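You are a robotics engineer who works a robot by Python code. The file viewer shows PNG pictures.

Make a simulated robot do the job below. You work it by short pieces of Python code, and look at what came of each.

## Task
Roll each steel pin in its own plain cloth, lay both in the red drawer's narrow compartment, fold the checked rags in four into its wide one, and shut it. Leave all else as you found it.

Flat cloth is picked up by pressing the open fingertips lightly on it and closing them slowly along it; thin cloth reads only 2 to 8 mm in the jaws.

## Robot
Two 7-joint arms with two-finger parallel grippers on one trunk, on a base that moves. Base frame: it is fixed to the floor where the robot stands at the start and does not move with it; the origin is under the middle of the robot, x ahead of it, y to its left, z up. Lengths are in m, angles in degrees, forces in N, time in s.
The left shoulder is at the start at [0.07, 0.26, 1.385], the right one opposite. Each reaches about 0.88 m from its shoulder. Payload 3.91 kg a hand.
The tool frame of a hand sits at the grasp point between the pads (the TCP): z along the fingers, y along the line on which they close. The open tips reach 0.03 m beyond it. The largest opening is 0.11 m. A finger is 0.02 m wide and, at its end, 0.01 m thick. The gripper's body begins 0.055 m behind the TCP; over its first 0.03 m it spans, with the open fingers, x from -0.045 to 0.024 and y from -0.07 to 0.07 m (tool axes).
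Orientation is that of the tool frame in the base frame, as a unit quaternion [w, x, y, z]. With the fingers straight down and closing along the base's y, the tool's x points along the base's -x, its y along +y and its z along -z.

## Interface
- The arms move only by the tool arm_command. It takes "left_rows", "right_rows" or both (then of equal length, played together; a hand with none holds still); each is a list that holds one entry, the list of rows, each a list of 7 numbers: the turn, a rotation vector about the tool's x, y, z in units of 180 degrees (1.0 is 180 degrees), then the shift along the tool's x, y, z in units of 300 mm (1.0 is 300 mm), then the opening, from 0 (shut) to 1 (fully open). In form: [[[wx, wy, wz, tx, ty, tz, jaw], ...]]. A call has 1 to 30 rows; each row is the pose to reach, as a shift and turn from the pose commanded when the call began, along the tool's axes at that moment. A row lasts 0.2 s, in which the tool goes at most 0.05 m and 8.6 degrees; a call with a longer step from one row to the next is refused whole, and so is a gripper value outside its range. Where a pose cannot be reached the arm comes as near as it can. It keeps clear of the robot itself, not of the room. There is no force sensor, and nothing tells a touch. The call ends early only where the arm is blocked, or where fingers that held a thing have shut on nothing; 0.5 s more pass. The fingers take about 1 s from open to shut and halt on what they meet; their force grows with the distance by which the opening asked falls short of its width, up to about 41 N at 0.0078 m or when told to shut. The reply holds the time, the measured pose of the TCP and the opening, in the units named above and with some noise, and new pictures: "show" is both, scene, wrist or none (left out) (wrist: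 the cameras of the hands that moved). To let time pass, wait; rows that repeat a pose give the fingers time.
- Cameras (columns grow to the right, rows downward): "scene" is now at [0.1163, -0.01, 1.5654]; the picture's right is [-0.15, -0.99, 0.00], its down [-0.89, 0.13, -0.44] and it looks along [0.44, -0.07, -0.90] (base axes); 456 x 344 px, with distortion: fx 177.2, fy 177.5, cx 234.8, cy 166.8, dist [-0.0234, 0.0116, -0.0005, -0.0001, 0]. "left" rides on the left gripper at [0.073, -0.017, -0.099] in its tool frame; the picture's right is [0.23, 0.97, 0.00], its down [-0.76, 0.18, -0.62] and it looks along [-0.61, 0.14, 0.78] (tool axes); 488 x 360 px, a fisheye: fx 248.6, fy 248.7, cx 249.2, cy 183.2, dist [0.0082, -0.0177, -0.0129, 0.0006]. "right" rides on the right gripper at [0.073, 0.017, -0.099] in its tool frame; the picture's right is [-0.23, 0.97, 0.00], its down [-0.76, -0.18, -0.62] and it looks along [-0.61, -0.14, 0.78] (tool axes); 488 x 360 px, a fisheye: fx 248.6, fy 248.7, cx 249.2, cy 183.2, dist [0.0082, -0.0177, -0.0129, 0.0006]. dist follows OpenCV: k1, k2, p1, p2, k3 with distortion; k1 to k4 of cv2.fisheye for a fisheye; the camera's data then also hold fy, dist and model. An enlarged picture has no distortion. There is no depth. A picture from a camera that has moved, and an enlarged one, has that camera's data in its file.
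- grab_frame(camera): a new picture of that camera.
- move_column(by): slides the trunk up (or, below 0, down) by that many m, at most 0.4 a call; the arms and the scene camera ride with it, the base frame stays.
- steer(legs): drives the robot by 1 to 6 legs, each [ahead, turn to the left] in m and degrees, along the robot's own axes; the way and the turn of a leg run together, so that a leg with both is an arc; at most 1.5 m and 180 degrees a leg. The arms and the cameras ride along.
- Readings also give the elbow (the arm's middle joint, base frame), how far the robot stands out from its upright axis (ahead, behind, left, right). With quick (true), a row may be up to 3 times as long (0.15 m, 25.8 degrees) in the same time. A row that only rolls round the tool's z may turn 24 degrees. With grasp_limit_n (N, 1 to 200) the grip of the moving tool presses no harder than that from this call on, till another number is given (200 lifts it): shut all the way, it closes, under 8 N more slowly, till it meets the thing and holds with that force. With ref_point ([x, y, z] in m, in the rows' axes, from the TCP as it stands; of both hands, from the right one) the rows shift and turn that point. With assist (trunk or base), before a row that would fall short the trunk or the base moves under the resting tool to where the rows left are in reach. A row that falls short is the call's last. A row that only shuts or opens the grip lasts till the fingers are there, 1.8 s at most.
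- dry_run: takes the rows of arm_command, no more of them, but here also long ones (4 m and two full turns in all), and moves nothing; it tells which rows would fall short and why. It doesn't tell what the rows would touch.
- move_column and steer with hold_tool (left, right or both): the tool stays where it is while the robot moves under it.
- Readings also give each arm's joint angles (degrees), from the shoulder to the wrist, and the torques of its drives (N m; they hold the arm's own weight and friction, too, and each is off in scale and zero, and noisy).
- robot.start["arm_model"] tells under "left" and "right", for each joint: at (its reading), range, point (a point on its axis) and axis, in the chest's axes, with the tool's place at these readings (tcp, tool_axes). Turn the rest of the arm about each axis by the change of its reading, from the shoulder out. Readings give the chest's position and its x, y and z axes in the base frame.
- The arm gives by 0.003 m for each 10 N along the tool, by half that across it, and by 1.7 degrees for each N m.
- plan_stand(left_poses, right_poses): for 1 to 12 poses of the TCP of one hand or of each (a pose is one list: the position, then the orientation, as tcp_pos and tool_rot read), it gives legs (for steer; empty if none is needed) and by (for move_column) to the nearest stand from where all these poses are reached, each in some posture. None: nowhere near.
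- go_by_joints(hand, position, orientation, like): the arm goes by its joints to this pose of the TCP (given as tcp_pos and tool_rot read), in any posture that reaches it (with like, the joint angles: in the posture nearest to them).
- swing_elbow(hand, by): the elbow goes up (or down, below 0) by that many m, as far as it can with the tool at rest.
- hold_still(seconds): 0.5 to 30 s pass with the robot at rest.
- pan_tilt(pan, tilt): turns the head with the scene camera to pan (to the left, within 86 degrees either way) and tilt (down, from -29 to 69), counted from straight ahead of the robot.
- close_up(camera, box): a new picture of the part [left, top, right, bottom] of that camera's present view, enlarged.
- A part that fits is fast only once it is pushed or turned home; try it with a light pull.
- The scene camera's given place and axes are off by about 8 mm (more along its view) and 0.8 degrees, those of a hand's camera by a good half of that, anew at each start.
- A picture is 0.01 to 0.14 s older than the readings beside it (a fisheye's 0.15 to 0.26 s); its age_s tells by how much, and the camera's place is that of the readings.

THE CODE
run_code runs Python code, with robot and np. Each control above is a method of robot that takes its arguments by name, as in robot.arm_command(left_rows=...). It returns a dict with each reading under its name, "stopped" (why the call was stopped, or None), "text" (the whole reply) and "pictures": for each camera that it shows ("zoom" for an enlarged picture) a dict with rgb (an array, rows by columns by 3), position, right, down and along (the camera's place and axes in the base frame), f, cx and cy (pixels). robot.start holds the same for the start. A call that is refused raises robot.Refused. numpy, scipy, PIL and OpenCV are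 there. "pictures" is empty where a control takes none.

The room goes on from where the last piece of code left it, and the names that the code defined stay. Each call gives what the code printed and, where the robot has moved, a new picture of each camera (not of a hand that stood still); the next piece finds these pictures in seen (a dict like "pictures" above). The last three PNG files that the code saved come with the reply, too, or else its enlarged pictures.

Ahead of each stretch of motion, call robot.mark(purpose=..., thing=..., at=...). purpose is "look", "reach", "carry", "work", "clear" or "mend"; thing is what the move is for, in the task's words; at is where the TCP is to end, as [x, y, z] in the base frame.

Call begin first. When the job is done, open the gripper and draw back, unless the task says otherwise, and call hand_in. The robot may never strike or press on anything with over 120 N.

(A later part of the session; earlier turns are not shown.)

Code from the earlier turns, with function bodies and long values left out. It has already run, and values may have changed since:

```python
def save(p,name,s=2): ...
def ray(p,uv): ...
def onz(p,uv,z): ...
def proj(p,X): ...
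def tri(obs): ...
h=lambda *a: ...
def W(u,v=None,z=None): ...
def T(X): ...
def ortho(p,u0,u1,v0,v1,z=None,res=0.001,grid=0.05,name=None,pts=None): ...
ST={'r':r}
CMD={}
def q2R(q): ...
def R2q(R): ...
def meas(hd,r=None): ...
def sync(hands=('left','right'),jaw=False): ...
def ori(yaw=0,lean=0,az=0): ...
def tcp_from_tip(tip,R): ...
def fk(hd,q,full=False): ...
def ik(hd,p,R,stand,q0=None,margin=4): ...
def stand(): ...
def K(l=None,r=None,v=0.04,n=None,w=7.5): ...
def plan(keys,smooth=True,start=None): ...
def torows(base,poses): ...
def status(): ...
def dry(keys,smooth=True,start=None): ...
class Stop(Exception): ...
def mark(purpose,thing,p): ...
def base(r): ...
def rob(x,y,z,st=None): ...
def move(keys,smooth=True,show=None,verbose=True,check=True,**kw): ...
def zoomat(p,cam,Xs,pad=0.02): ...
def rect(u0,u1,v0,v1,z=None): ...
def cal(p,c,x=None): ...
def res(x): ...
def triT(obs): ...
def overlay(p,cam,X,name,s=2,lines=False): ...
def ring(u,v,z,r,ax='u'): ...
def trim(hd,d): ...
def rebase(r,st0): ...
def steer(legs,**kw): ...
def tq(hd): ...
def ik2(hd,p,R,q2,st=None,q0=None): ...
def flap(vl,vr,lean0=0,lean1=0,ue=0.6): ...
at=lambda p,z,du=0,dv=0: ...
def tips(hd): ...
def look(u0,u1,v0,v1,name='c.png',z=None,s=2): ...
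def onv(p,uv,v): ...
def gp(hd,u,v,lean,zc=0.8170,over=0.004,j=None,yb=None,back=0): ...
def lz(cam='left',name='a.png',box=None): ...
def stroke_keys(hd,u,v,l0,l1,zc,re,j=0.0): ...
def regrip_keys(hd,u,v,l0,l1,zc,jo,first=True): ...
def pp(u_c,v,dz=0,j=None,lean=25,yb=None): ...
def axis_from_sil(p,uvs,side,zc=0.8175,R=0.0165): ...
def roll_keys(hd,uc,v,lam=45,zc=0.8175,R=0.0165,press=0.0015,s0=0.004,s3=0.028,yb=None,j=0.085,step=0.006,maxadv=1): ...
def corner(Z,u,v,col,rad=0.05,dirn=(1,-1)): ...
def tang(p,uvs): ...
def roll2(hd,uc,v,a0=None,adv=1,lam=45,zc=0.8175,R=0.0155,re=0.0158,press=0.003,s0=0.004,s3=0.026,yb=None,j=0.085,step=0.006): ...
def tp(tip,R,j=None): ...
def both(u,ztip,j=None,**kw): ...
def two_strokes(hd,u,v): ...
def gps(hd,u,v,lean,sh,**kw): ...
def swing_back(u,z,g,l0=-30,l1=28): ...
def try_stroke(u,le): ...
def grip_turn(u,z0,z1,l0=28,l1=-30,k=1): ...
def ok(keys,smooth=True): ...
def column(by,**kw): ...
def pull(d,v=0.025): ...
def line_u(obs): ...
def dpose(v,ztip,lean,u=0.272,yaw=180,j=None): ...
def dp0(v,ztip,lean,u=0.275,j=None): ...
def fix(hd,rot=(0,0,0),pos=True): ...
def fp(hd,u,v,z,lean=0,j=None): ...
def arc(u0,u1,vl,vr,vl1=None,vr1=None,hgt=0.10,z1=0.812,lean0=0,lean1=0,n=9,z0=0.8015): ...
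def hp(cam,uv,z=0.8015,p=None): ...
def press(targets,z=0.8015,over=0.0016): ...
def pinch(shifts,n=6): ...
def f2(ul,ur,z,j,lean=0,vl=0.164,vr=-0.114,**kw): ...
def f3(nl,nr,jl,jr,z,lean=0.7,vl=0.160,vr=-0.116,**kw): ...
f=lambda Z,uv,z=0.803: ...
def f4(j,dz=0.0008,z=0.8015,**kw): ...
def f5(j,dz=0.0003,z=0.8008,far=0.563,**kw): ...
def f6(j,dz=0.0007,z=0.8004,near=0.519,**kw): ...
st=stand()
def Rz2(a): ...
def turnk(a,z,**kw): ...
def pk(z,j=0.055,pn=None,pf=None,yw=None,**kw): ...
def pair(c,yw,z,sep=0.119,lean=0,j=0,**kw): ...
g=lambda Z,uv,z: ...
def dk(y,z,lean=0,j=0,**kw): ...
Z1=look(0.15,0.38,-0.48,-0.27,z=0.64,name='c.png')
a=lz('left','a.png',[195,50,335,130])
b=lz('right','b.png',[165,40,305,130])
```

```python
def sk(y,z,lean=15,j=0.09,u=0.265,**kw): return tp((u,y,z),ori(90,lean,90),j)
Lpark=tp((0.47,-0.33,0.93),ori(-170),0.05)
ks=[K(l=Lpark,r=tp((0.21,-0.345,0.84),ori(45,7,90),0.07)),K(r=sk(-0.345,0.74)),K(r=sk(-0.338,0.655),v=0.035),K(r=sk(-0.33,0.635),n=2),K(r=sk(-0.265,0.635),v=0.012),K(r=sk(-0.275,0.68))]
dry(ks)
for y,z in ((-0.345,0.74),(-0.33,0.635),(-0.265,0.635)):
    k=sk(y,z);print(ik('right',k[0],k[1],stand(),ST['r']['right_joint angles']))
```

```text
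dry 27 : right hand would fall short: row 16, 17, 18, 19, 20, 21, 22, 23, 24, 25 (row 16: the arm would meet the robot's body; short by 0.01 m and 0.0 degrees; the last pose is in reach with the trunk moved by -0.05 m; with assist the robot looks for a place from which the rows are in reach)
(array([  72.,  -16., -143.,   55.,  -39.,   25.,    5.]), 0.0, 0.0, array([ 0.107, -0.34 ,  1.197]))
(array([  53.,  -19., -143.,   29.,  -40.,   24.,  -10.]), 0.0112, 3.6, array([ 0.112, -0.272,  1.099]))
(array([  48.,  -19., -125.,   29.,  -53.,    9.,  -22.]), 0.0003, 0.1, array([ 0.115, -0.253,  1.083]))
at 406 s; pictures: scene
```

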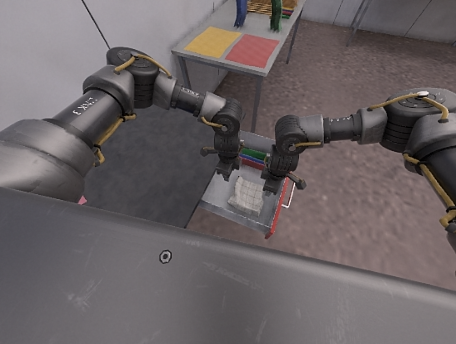

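```python
Rpark=tp((0.07,-0.37,0.92),ori(10),0.05)
def mkks(le,u,y1):
    return [K(r=Rpark,l=tp((0.31,-0.345,0.84),ori(-225,le/2,90),0.07)),K(l=sk(-0.345,0.74,le,u=u)),K(l=sk(-0.338,0.655,le,u=u),v=0.035),K(l=sk(-0.33,0.635,le,u=u),n=2),K(l=sk(y1,0.635,le,u=u),v=0.012),K(l=sk(y1-0.01,0.68,le,u=u))]
for le,u,y1 in ((15,0.27,-0.265),(10,0.27,-0.272)):
    dry(mkks(le,u,y1))
    for y,z in ((-0.33,0.635),(y1,0.635)):
        k=sk(y,z,le,u=u);print(ik('left',k[0],k[1],stand(),ST['r']['left_joint angles']))
```

```text
dry 27 : left hand would fall short: row 17, 18, 19, 20, 21 (row 17: the arm would meet the robot's body; short by 0.023 m and 0.0 degrees; another posture of the arm reaches the last pose; with assist the robot looks for a place from which the rows are in reach)
(array([  52.,  -19., -143.,   24.,  -48.,   25.,  -36.]), 0.0063, 2.1, array([ 0.346, -0.225,  1.092]))
(array([  57.,  -14., -143.,   50.,  -43.,   13.,  -22.]), 0.0, 0.0, array([ 0.384, -0.249,  1.11 ]))
dry 26 : every row is in reach
(array([  54.,  -18., -143.,   31.,  -45.,   18.,  -31.]), 0.0, 0.0, array([ 0.355, -0.233,  1.098]))
(array([  58.,  -12., -143.,   55.,  -40.,    5.,  -19.]), 0.0, 0.0, array([ 0.394, -0.255,  1.116]))
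at 406 s; pictures: scene
```

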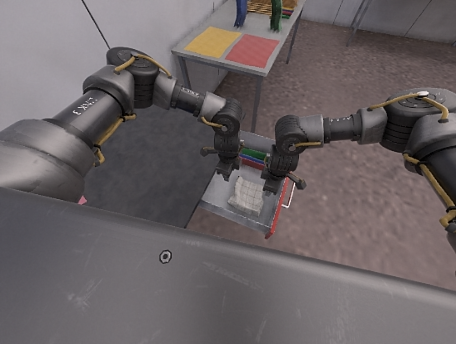

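```python
mark('mend','white checked rag',(0.27,-0.28,0.665))
ks=mkks(10,0.268,-0.275)
move(ks[:5])
a=lz('left','a.png',[110,20,390,240])
Z1=look(0.15,0.38,-0.48,-0.27,z=0.64,name='c.png')
```

```text
left: p[ 0.263  -0.2817  0.6638] err[-5.  -1.5 -0.7] 0.5deg gap 0.0899 q[52.0, -8.5, -122.6, 48.4, -52.7, -4.9, -35.6] el[ 0.41 -0.23  1.09]
 right: p[ 0.0695 -0.3707  0.949 ] err[-0.5 -0.7 -1. ] 0.2deg gap 0.0508 q[87.3, 25.4, -112.2, 115.4, -69.4, -11.9, 88.1] el[-0.15 -0.41  1.3 ]
 t 411.3 stand [  0.1713   0.0803 -80.0939   1.3287]
at 411 s; pictures: scene, right, left, a.png, c.png
```

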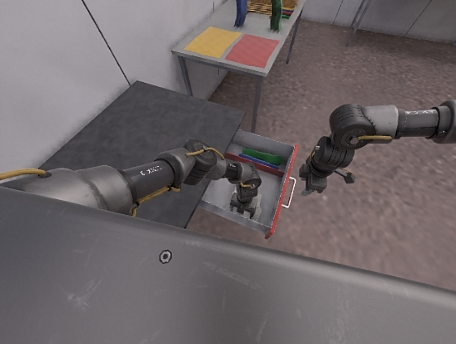

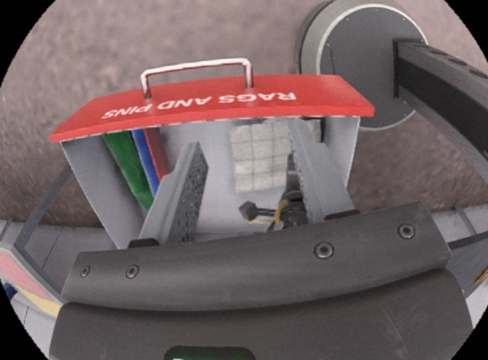

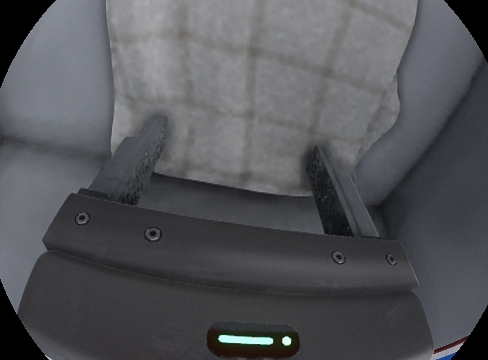

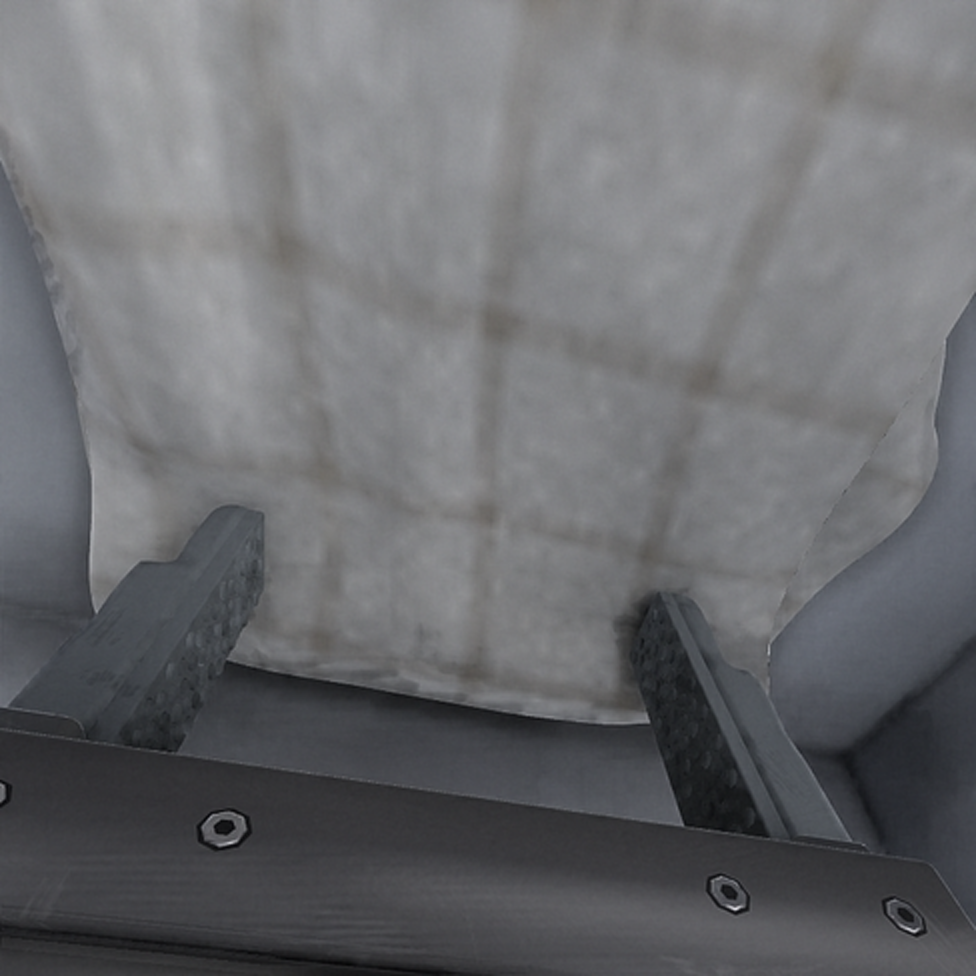

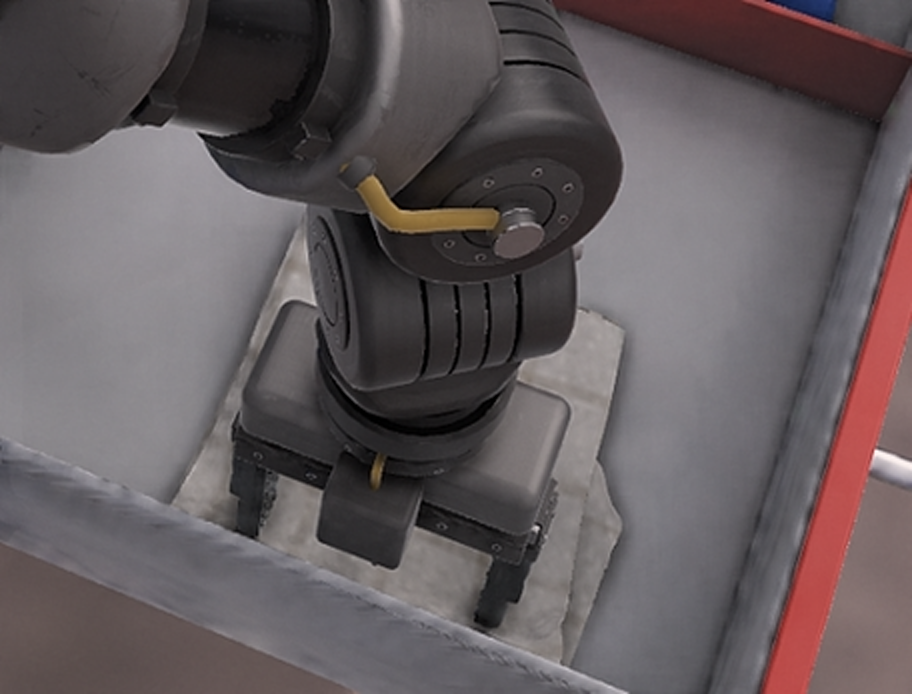

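```python
mark('clear','white checked rag',(0.40,-0.33,0.96))
move([K(l=sk(-0.283,0.67,10,u=0.268),n=2),K(l=sk(-0.30,0.78,8,u=0.275)),K(l=tp((0.34,-0.32,0.88),ori(-225,4,90),0.06)),K(l=tp((0.42,-0.33,0.93),ori(-180),0.05))])
Z1=look(0.15,0.38,-0.48,-0.24,z=0.64,name=None);ortho(Z1,0.14,0.40,-0.50,-0.22,z=0.633,res=0.0004,name='c.png');
b=lz('right','b.png',[200,90,340,210])
```

```text
left: p[ 0.417 -0.33   0.959] err[-3.  0. -1.] 0.7deg gap 0.0512 q[87.6, 24.8, -110.1, 111.7, -70.5, -9.6, 76.0] el[ 0.63 -0.27  1.3 ]
 right: p[ 0.0696 -0.3705  0.9495] err[-0.4 -0.5 -0.5] 0.2deg gap 0.0508 q[87.2, 25.4, -112.3, 115.2, -69.3, -12.0, 87.9] el[-0.15 -0.4   1.3 ]
 t 415.6 stand [  0.1714   0.0806 -80.0939   1.3301]
at 416 s; pictures: scene, left, c.png, b.png
```

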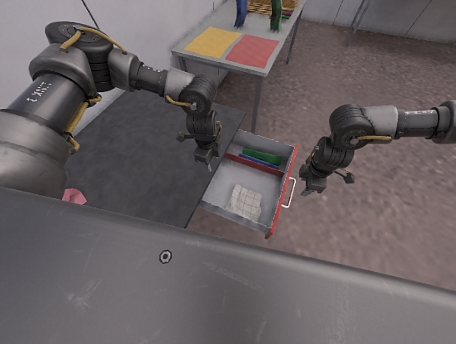

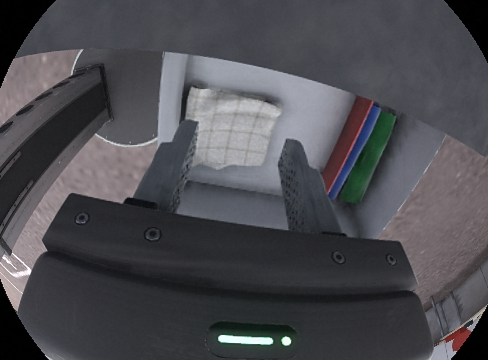

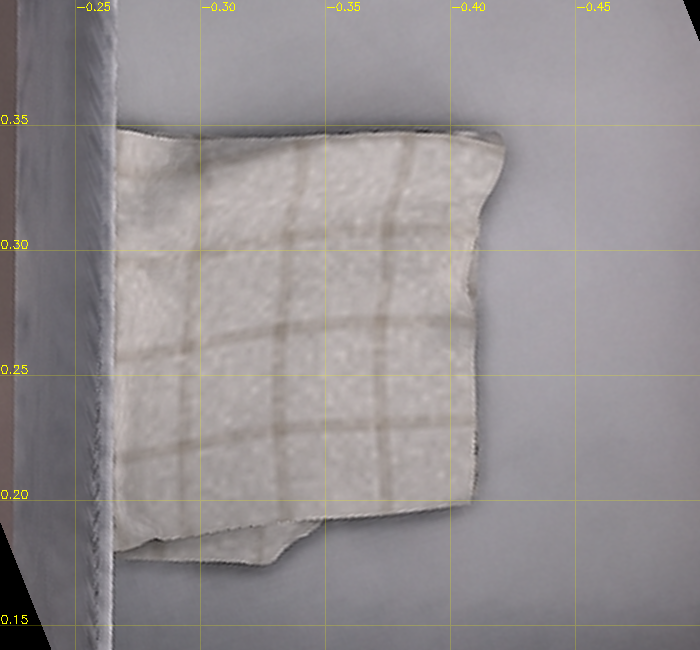

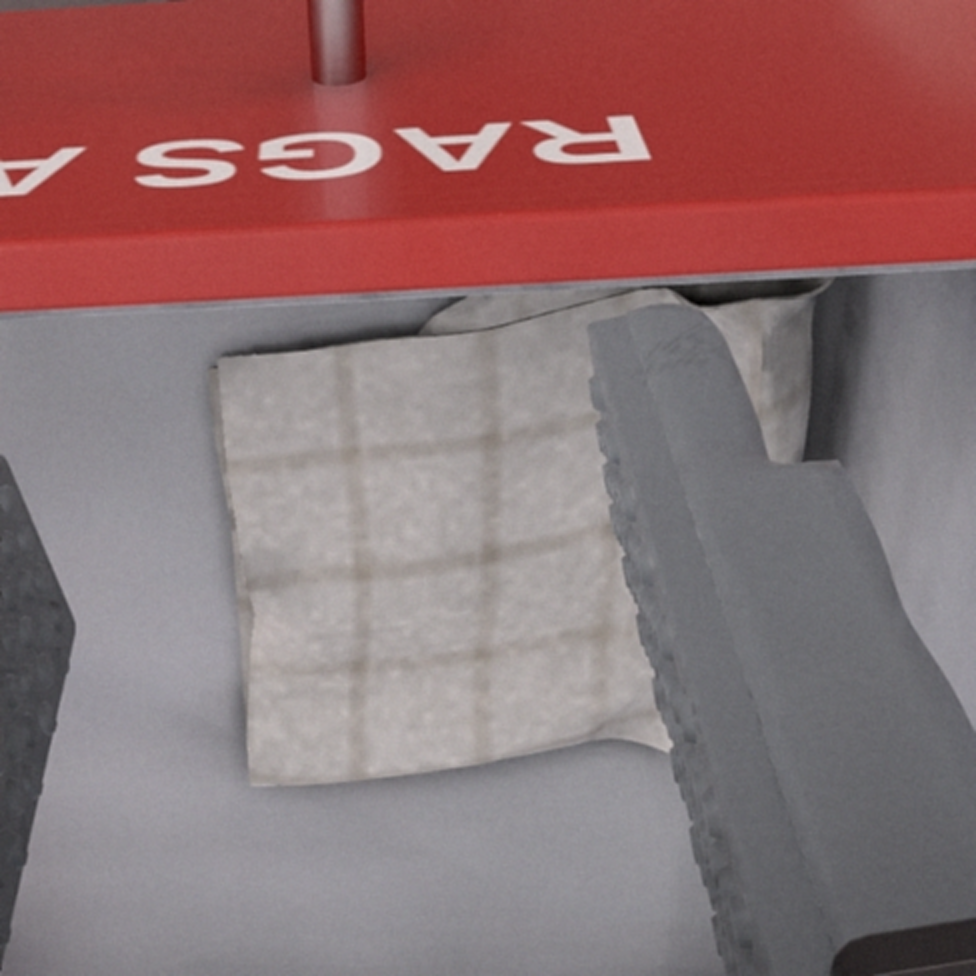

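```python
a=lz('left','a.png',[170,70,300,190])
qL=[52,-8,-122,48,-52,-5,-35]
for cz in (1.33,1.27,1.23):
    s2=(st[0],st[1],-80,cz)
    for y,z,le in ((-0.396,0.626,0),(-0.435,0.632,0),(-0.435,0.632,-10),(-0.29,0.79,10)):
        k=sk(y,z,le,u=0.27);print(cz,y,z,le,ik('left',k[0],k[1],s2,qL)[:3])
```

```text
1.33 -0.396 0.626 0 (array([  50.,  -19., -143.,   20.,  -39.,   14.,  -36.]), 0.0069, 1.9)
1.33 -0.435 0.632 0 (array([  52.,  -19., -143.,   17.,  -37.,   16.,  -37.]), 0.0195, 5.1)
1.33 -0.435 0.632 -10 (array([  42.,  -16.,  -63.,   11.,  -27.,  -34., -111.]), 0.0, 0.0)
1.33 -0.29 0.79 10 (array([  69.,    0., -114.,   83.,  -67.,   -8.,  -16.]), 0.0, 0.0)
1.27 -0.396 0.626 0 (array([  60.,  -11., -123.,   41.,  -51.,   -2.,  -40.]), 0.0, 0.0)
1.27 -0.435 0.632 0 (array([  61.,  -19., -143.,   28.,  -43.,   18.,  -32.]), 0.0015, 0.5)
1.27 -0.435 0.632 -10 (array([  61.,  -10., -123.,   45.,  -44.,  -11.,  -39.]), 0.0, 0.0)
1.27 -0.29 0.79 10 (array([  76.,    2., -111.,   93.,  -71.,   -5.,   -9.]), 0.0, 0.0)
1.23 -0.396 0.626 0 (array([  65.,   -7., -119.,   53.,  -55.,   -6.,  -35.]), 0.0, 0.0)
1.23 -0.435 0.632 0 (array([  65.,  -13., -122.,   38.,  -55.,    3.,  -41.]), 0.0, 0.0)
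1.23 -0.435 0.632 -10 (array([  66.,   -6., -120.,   56.,  -49.,  -15.,  -34.]), 0.0, 0.0)
1.23 -0.29 0.79 10 (array([  80.,    2., -109.,   98.,  -73.,   -2.,   -4.]), 0.0, 0.0)
at 416 s; pictures: a.png
```

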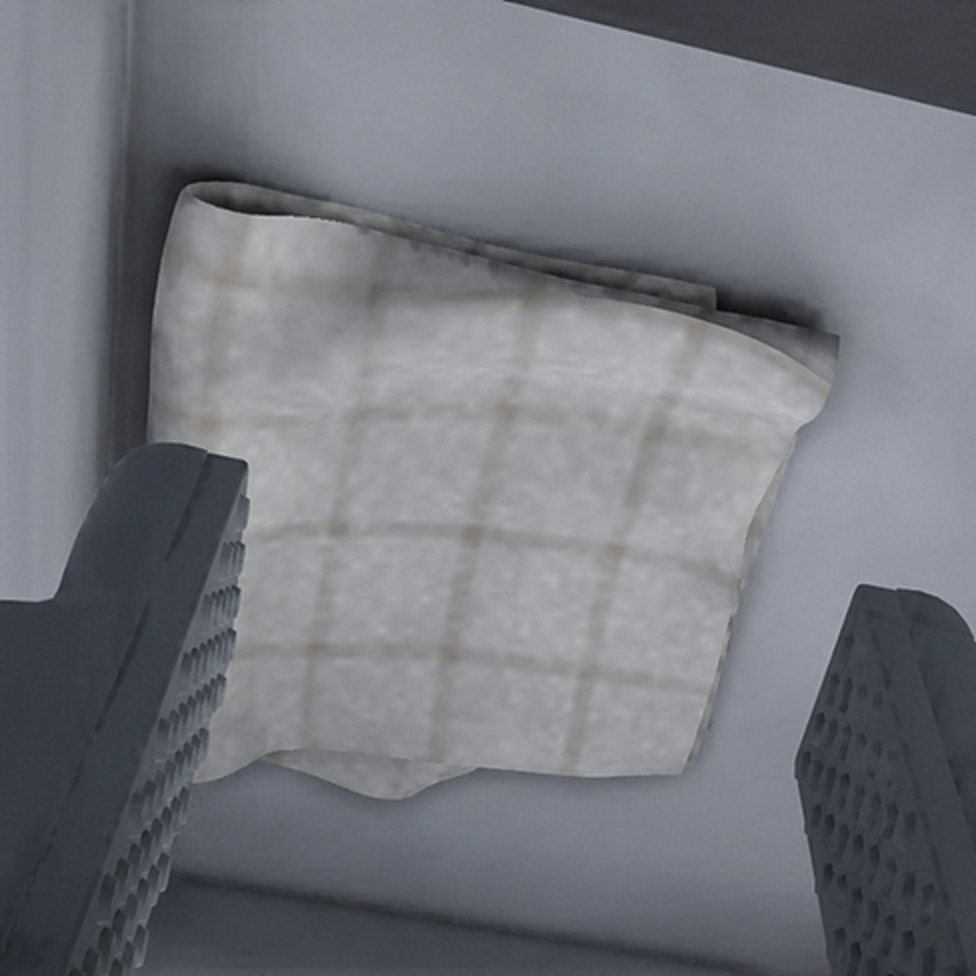

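```python
print('bottom end',g(a,(716,290),0.626),'top end',g(a,(838,335),0.63),g(a,(760,540),0.627),g(a,(683,772),0.627),'crease',g(a,(185,187),0.63),g(a,(148,430),0.635),'wall foot',g(a,(127,180),0.624),'ear',g(a,(400,798),0.626))
mark('mend','white checked rag',(0.27,-0.395,0.657))
column(-0.10)
```

```text
bottom end [ 0.35  -0.382  0.626] top end [ 0.348 -0.416  0.63 ] [ 0.285 -0.413  0.627] [ 0.203 -0.412  0.627] crease [ 0.347 -0.248  0.63 ] [ 0.284 -0.244  0.635] wall foot [ 0.344 -0.233  0.624] ear [ 0.174 -0.327  0.626]
 left: p[ 0.4167 -0.33    0.8595] err[-2.9 -0.3 -1.2] 0.6deg gap 0.0512 q[87.6, 24.7, -110.1, 111.6, -70.6, -9.6, 75.8] el[ 0.63 -0.27  1.2 ]
 right: p[ 0.0693 -0.3702  0.8496] err[-0.4 -0.5 -1.1] 0.2deg gap 0.0508 q[87.8, 25.1, -113.4, 115.3, -68.3, -11.8, 88.0] el[-0.15 -0.4   1.2 ]
 t 417.5 stand [  0.1711   0.0808 -80.0939   1.2308]
at 417 s; pictures: scene, right, left
```

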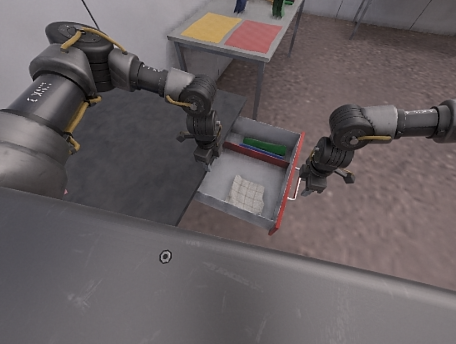

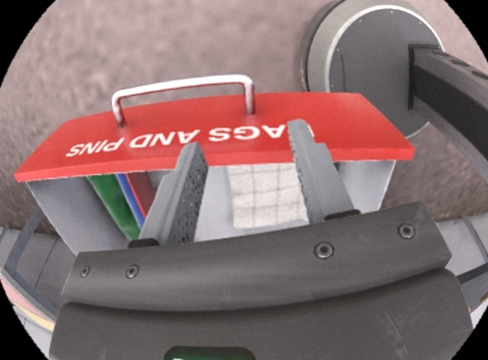

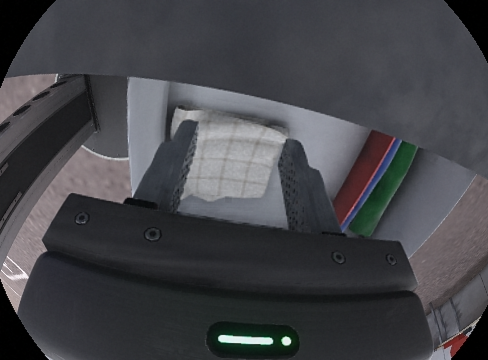

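```python
ks=[K(l=tp((0.33,-0.36,0.83),ori(-225),0.05)),K(l=sk(-0.395,0.75,0,j=0.05,u=0.279)),K(l=sk(-0.398,0.645,0,j=0.05,u=0.279),v=0.035)]
move(ks)
print(hp('left',(250,135),0.626))
press({'left':(0.279,-0.398)},z=0.6262,over=0.002)
a=lz('left','a.png',[110,20,390,240])
```

```text
left: p[ 0.2754 -0.3996  0.6739] err[-3.6 -1.6 -1.1] 0.4deg gap 0.0512 q[69.0, -6.5, -122.9, 59.0, -53.8, -3.2, -29.2] el[ 0.43 -0.29  1.08]
 right: p[ 0.0691 -0.3707  0.849 ] err[-0.5 -1.  -1.7] 0.2deg gap 0.0508 q[87.9, 25.1, -113.4, 115.4, -68.4, -11.8, 88.2] el[-0.15 -0.4   1.2 ]
 t 421.1 stand [  0.1709   0.0804 -80.0939   1.2292]
[[ 0.2707 -0.3966  0.626 ]]
give {'left': 3.3}
at 422 s; pictures: scene, left, a.png
```

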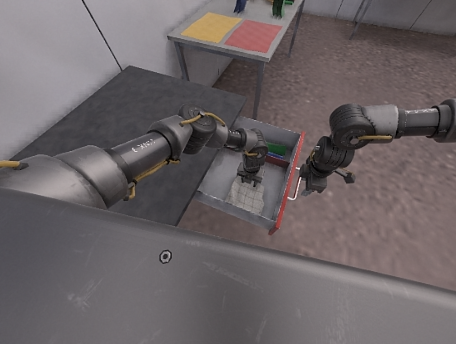

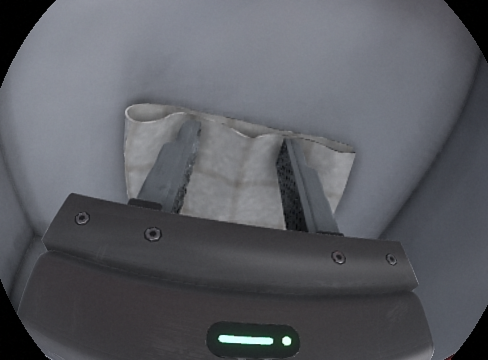

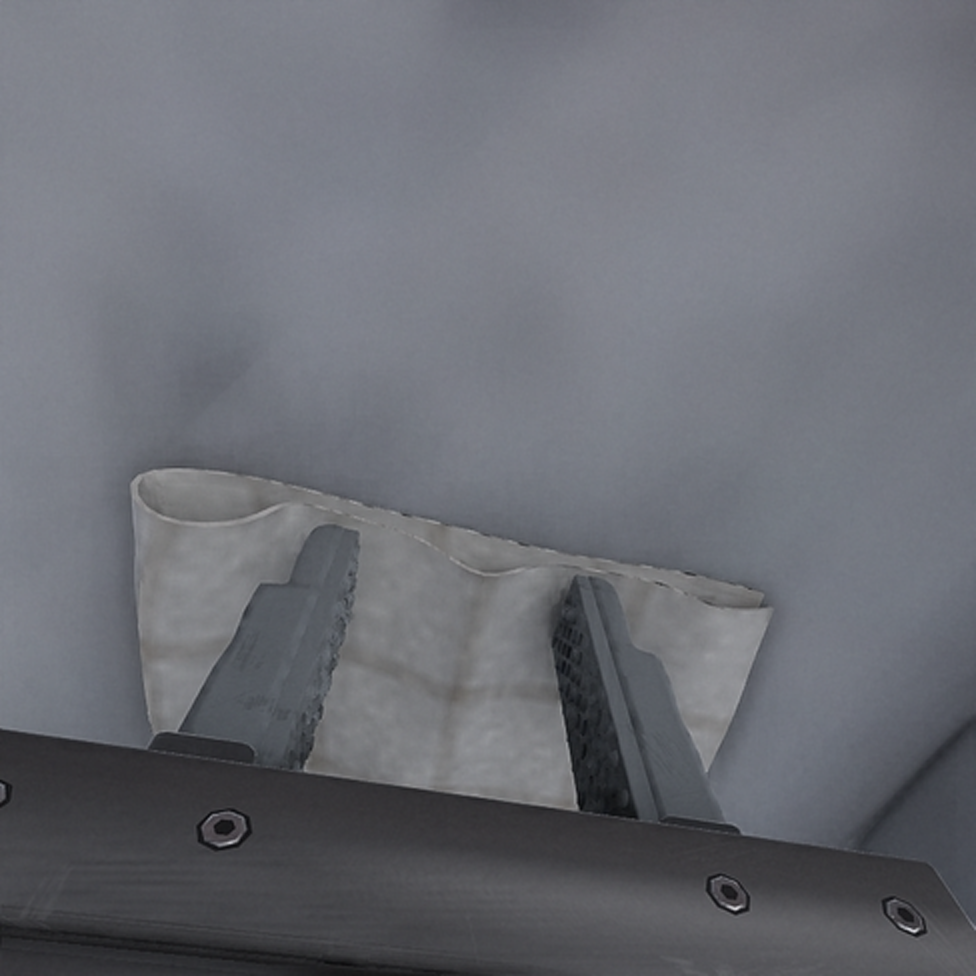

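```python
c=CMD['left'][0]
move([K(l=(c+[0,-0.032,0.0008],),v=0.012)],verbose=False)
pinch({'left':(0,0,0)},n=9)
status()
a=lz('left','a.png',[110,20,390,240])
Z1=look(0.15,0.38,-0.48,-0.24,z=0.64,name='c.png')
```

```text
gap {'left': 0.004}
 left: p[ 0.2749 -0.4318  0.6574] err[-4.1 -1.8  1.3] 0.4deg gap 0.004 q[65.1, -11.6, -122.9, 41.1, -53.7, 2.5, -38.8] el[ 0.39 -0.28  1.06]
 right: p[ 0.0692 -0.3704  0.8495] err[-0.5 -0.7 -1.2] 0.2deg gap 0.0508 q[88.0, 25.2, -113.3, 115.5, -68.4, -11.7, 88.2] el[-0.15 -0.4   1.2 ]
 t 426.5 stand [  0.1709   0.0808 -80.0939   1.2286]
at 427 s; pictures: scene, left, a.png, c.png
```

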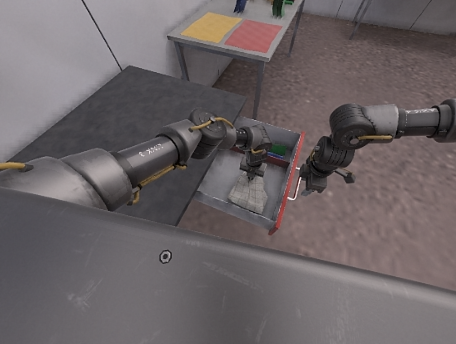

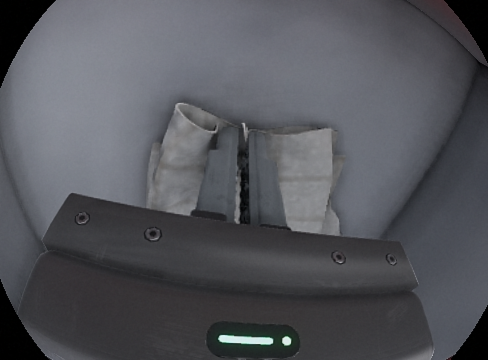

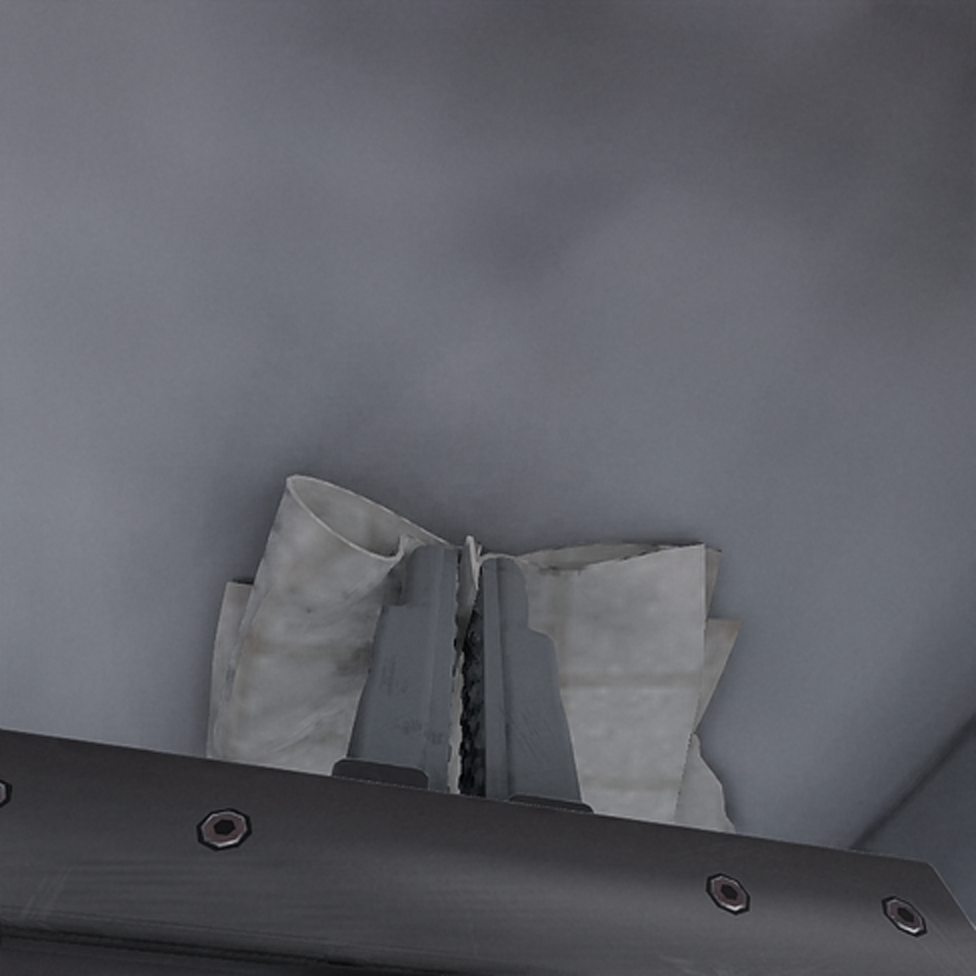

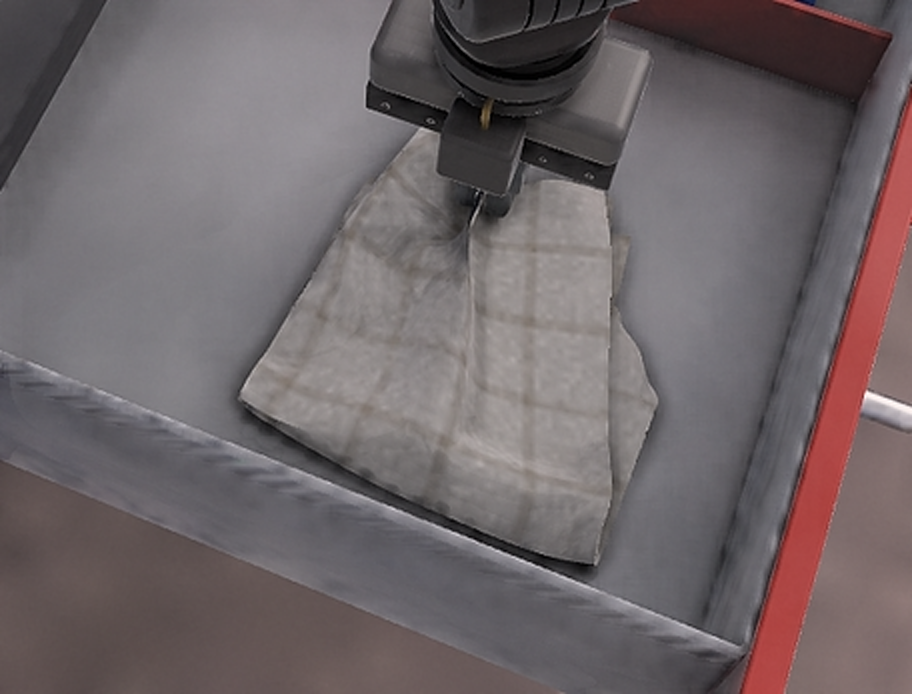

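```python
print('bottom ends',g(a,(226,583),0.627),g(a,(738,620),0.628),'top',g(a,(290,477),0.63),g(a,(720,550),0.627))
def lk(y,z,le=0,j=0,u=0.279,**kw): return K(l=sk(y,z,le,j=j,u=u),**kw)
move([lk(-0.424,0.655,0,n=2),lk(-0.398,0.705,4,v=0.035),lk(-0.345,0.75,10,v=0.035),lk(-0.275,0.768,15,v=0.035)])
a=lz('left','a.png',[90,0,410,240])
Z1=look(0.15,0.38,-0.48,-0.24,z=0.64,name='c.png')
b=lz('right','b.png',[200,110,340,240])
```

```text
bottom ends [ 0.331 -0.421  0.627] [ 0.209 -0.438  0.628] top [ 0.317 -0.451  0.63 ] [ 0.221 -0.454  0.627]
 left: p[ 0.2754 -0.2841  0.7962] err[-3.6 -1.4 -0.8] 0.6deg gap 0.004 q[79.3, 2.1, -112.9, 95.0, -69.1, 2.1, -6.9] el[ 0.49 -0.31  1.15]
 right: p[ 0.0693 -0.3706  0.8493] err[-0.4 -0.8 -1.4] 0.2deg gap 0.0508 q[87.8, 25.1, -113.4, 115.3, -68.3, -11.8, 88.0] el[-0.15 -0.4   1.2 ]
 t 428.6 stand [  0.171    0.0804 -80.0859   1.2305]
at 430 s; pictures: scene, left, a.png, c.png, b.png
```

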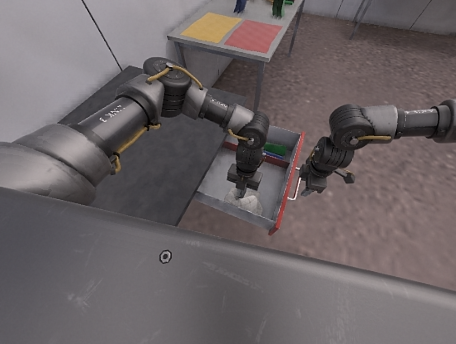

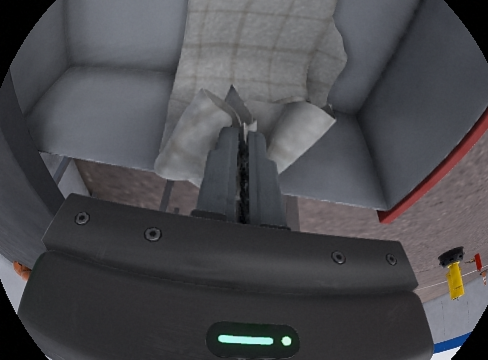

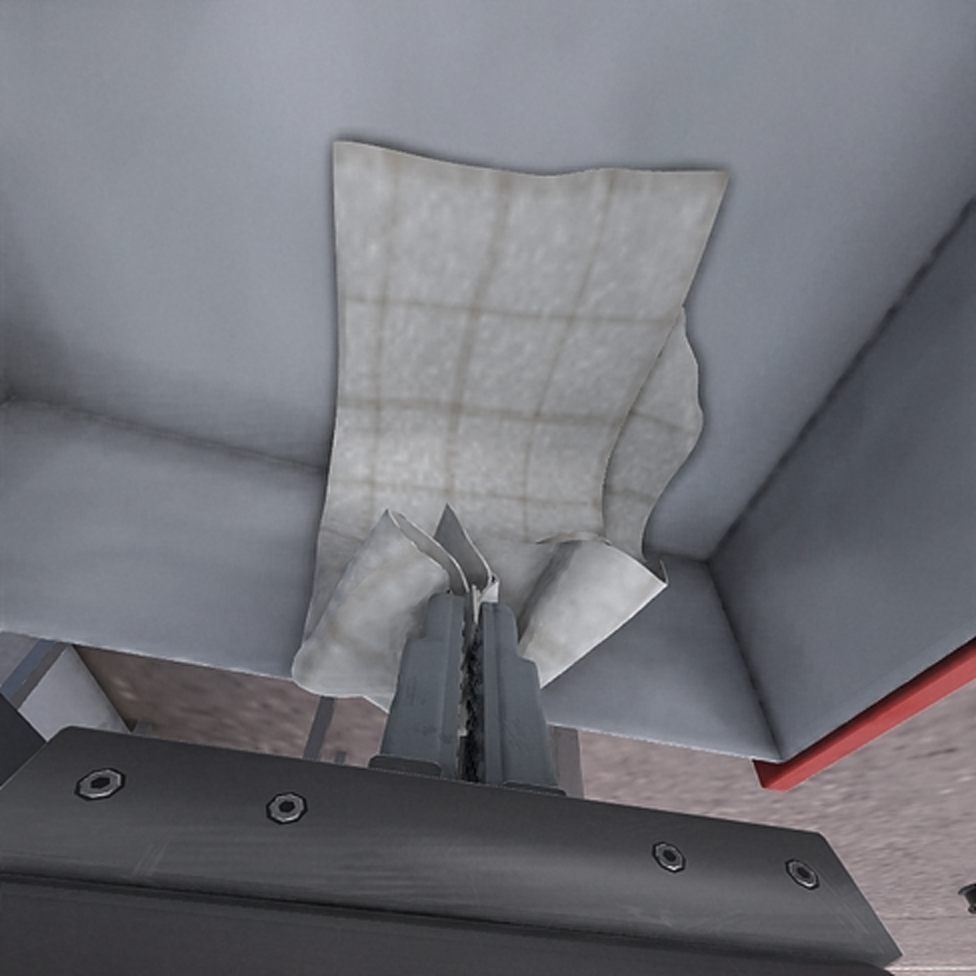

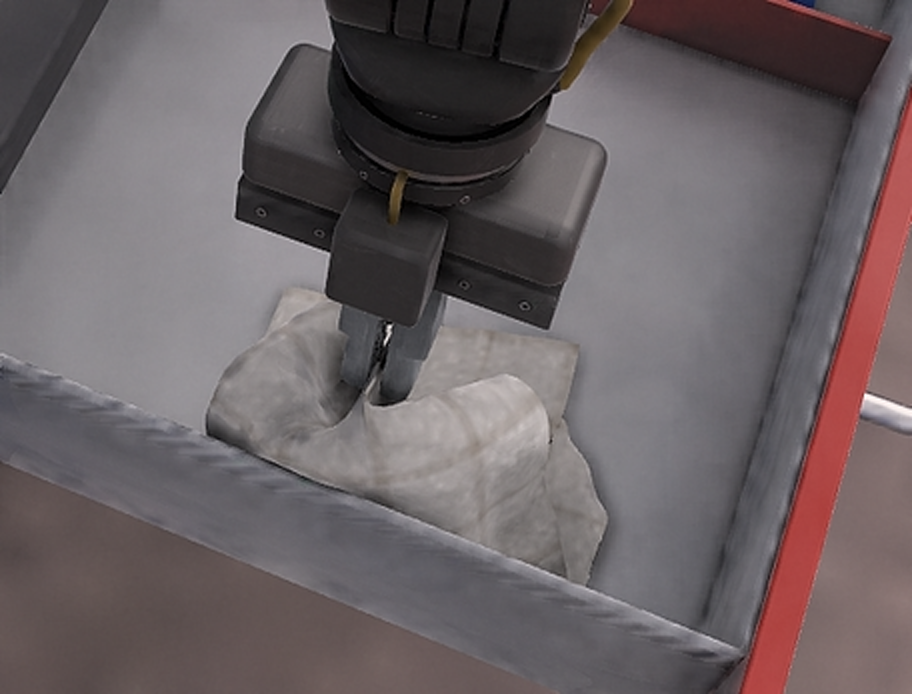

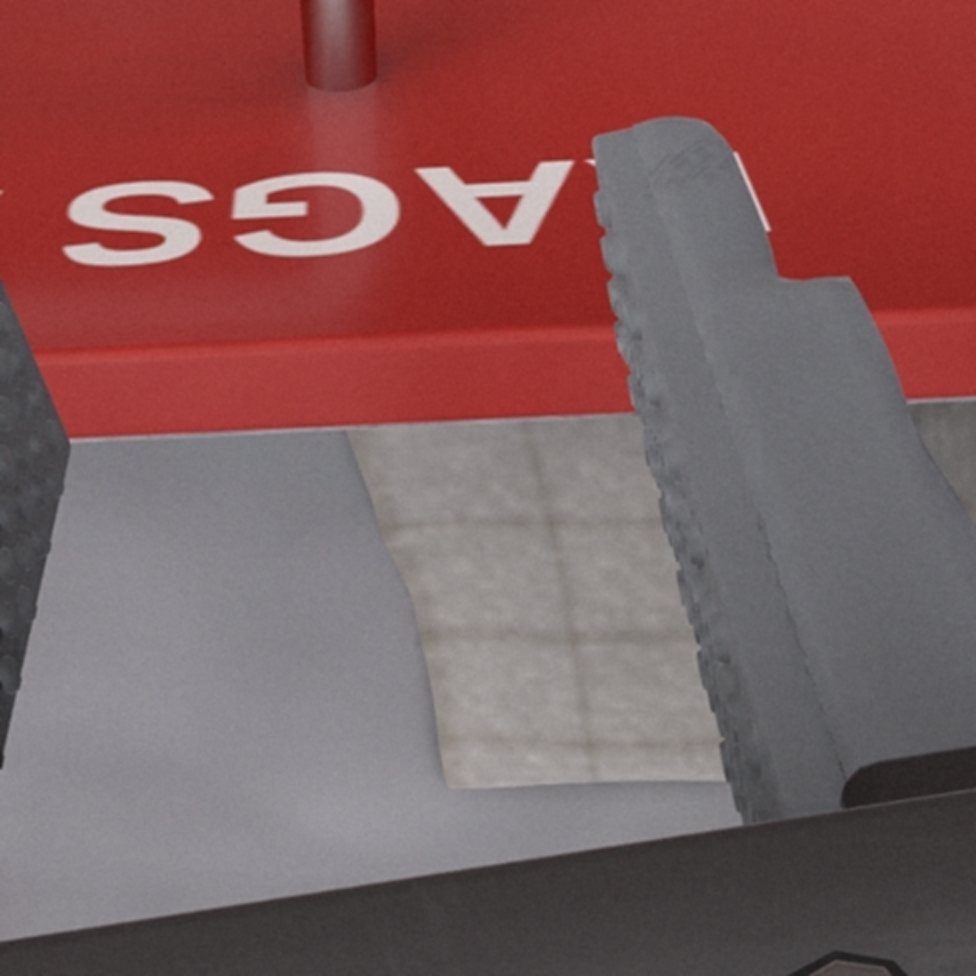

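```python
for uv in [(335,143),(550,176),(728,173),(476,308),(458,410),(453,488),(683,308),(703,422),(650,520)]: print(uv,g(a,uv,0.6275))
```

```text
(335, 143) [ 0.347 -0.352  0.628]
(550, 176) [ 0.273 -0.361  0.628]
(728, 173) [ 0.214 -0.376  0.628]
(476, 308) [ 0.291 -0.32   0.628]
(458, 410) [ 0.291 -0.28   0.628]
(453, 488) [ 0.287 -0.241  0.628]
(683, 308) [ 0.209 -0.339  0.628]
(703, 422) [ 0.176 -0.302  0.628]
(650, 520) [ 0.175 -0.25   0.628]
at 430 s; pictures: none, as the robot has not moved
```

```python
move([lk(-0.30,0.83,15,v=0.04),lk(-0.36,0.91,12),lk(-0.42,0.955,10)])
a=lz('left','a.png',[130,20,370,200])
Z1=look(0.15,0.38,-0.52,-0.30,z=0.76,name='c.png')
b=lz('right','b.png',[120,100,380,260])
```

```text
left: p[ 0.2766 -0.4267  0.9839] err[-2.4 -1.5 -0.6] 0.5deg gap 0.004 q[105.0, -3.4, -114.4, 77.9, -71.4, 29.3, -19.0] el[ 0.45 -0.31  1.32]
 right: p[ 0.069  -0.3708  0.8491] err[-0.7 -1.  -1.6] 0.3deg gap 0.0508 q[87.9, 25.1, -113.4, 115.3, -68.4, -11.8, 88.1] el[-0.15 -0.4   1.2 ]
 t 431.5 stand [  0.1707   0.0802 -80.0906   1.2298]
at 434 s; pictures: scene, left, a.png, c.png, b.png
```

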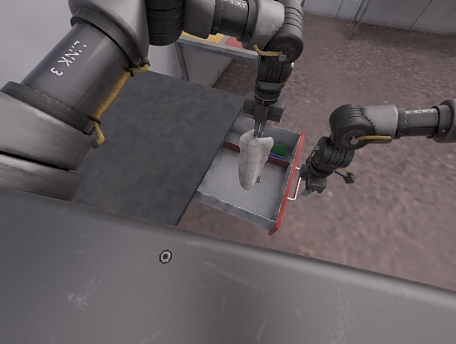

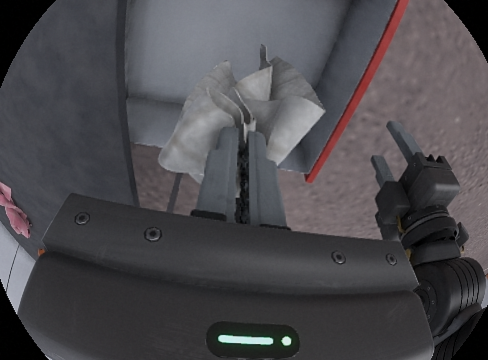

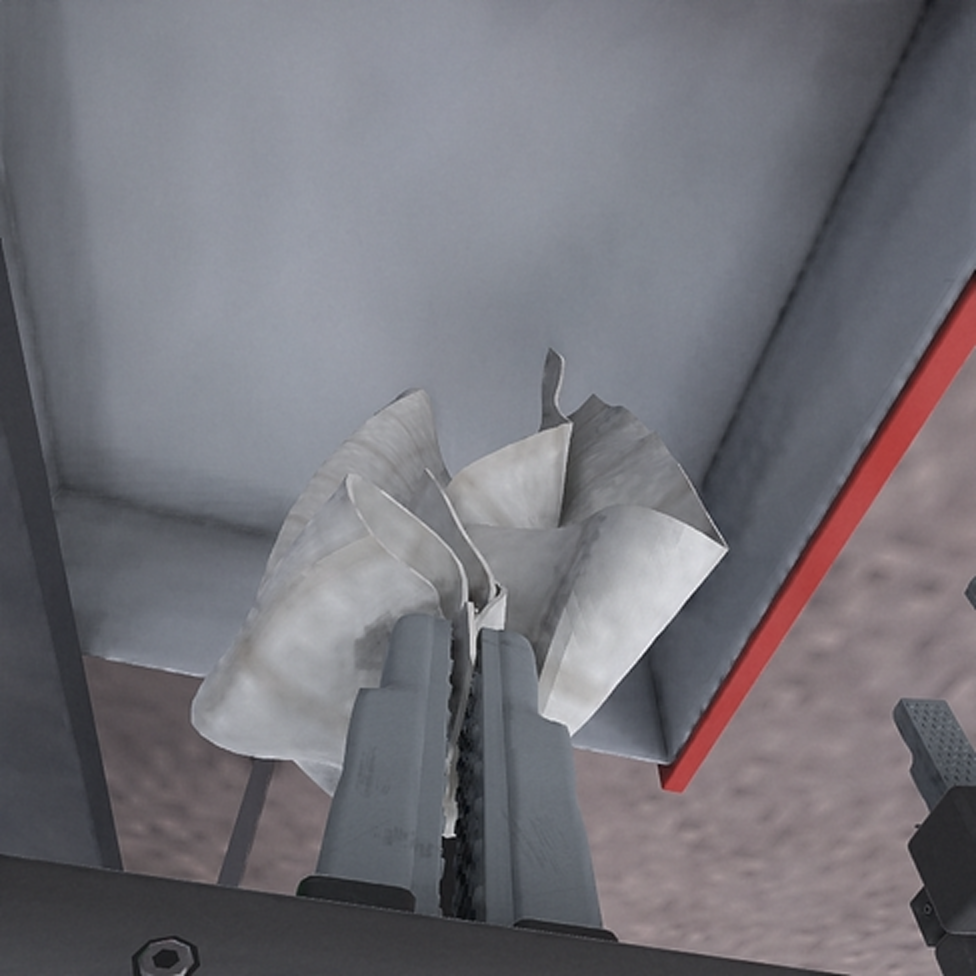

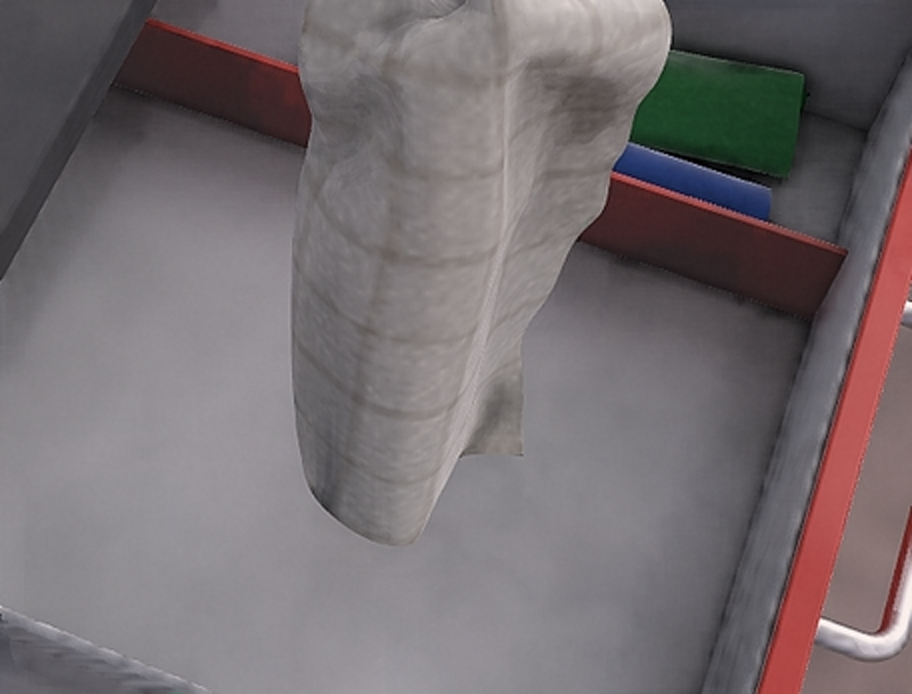

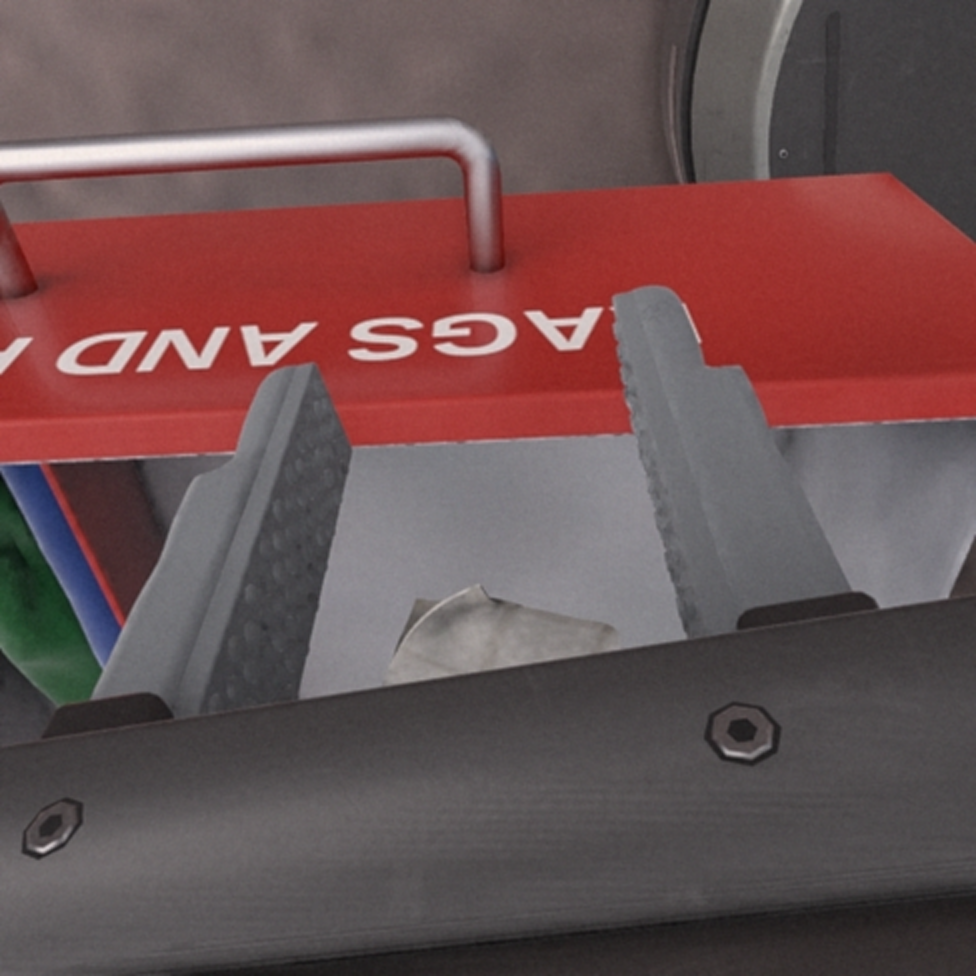

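```python
ks=[lk(-0.485,0.95,0,u=0.277),lk(-0.47,0.915,-3,u=0.277,n=2),lk(-0.42,0.88,-5,u=0.277,v=0.03),lk(-0.36,0.84,-5,u=0.277,v=0.03)]
move(ks)
a=lz('left','a.png',[110,0,390,220])
Z1=look(0.15,0.38,-0.52,-0.30,z=0.68,name='c.png')
```

```text
left: p[ 0.2747 -0.3588  0.8689] err[-2.3 -1.4 -1. ] 0.4deg gap 0.004 q[94.4, 0.8, -117.1, 103.2, -62.5, -6.7, 1.4] el[ 0.48 -0.32  1.24]
 right: p[ 0.0693 -0.3707  0.8492] err[-0.4 -0.9 -1.5] 0.2deg gap 0.0508 q[88.0, 25.2, -113.3, 115.5, -68.5, -11.7, 88.2] el[-0.15 -0.4   1.2 ]
 t 438.8 stand [  0.1711   0.0803 -80.0859   1.2284]
at 440 s; pictures: scene, left, a.png, c.png
```

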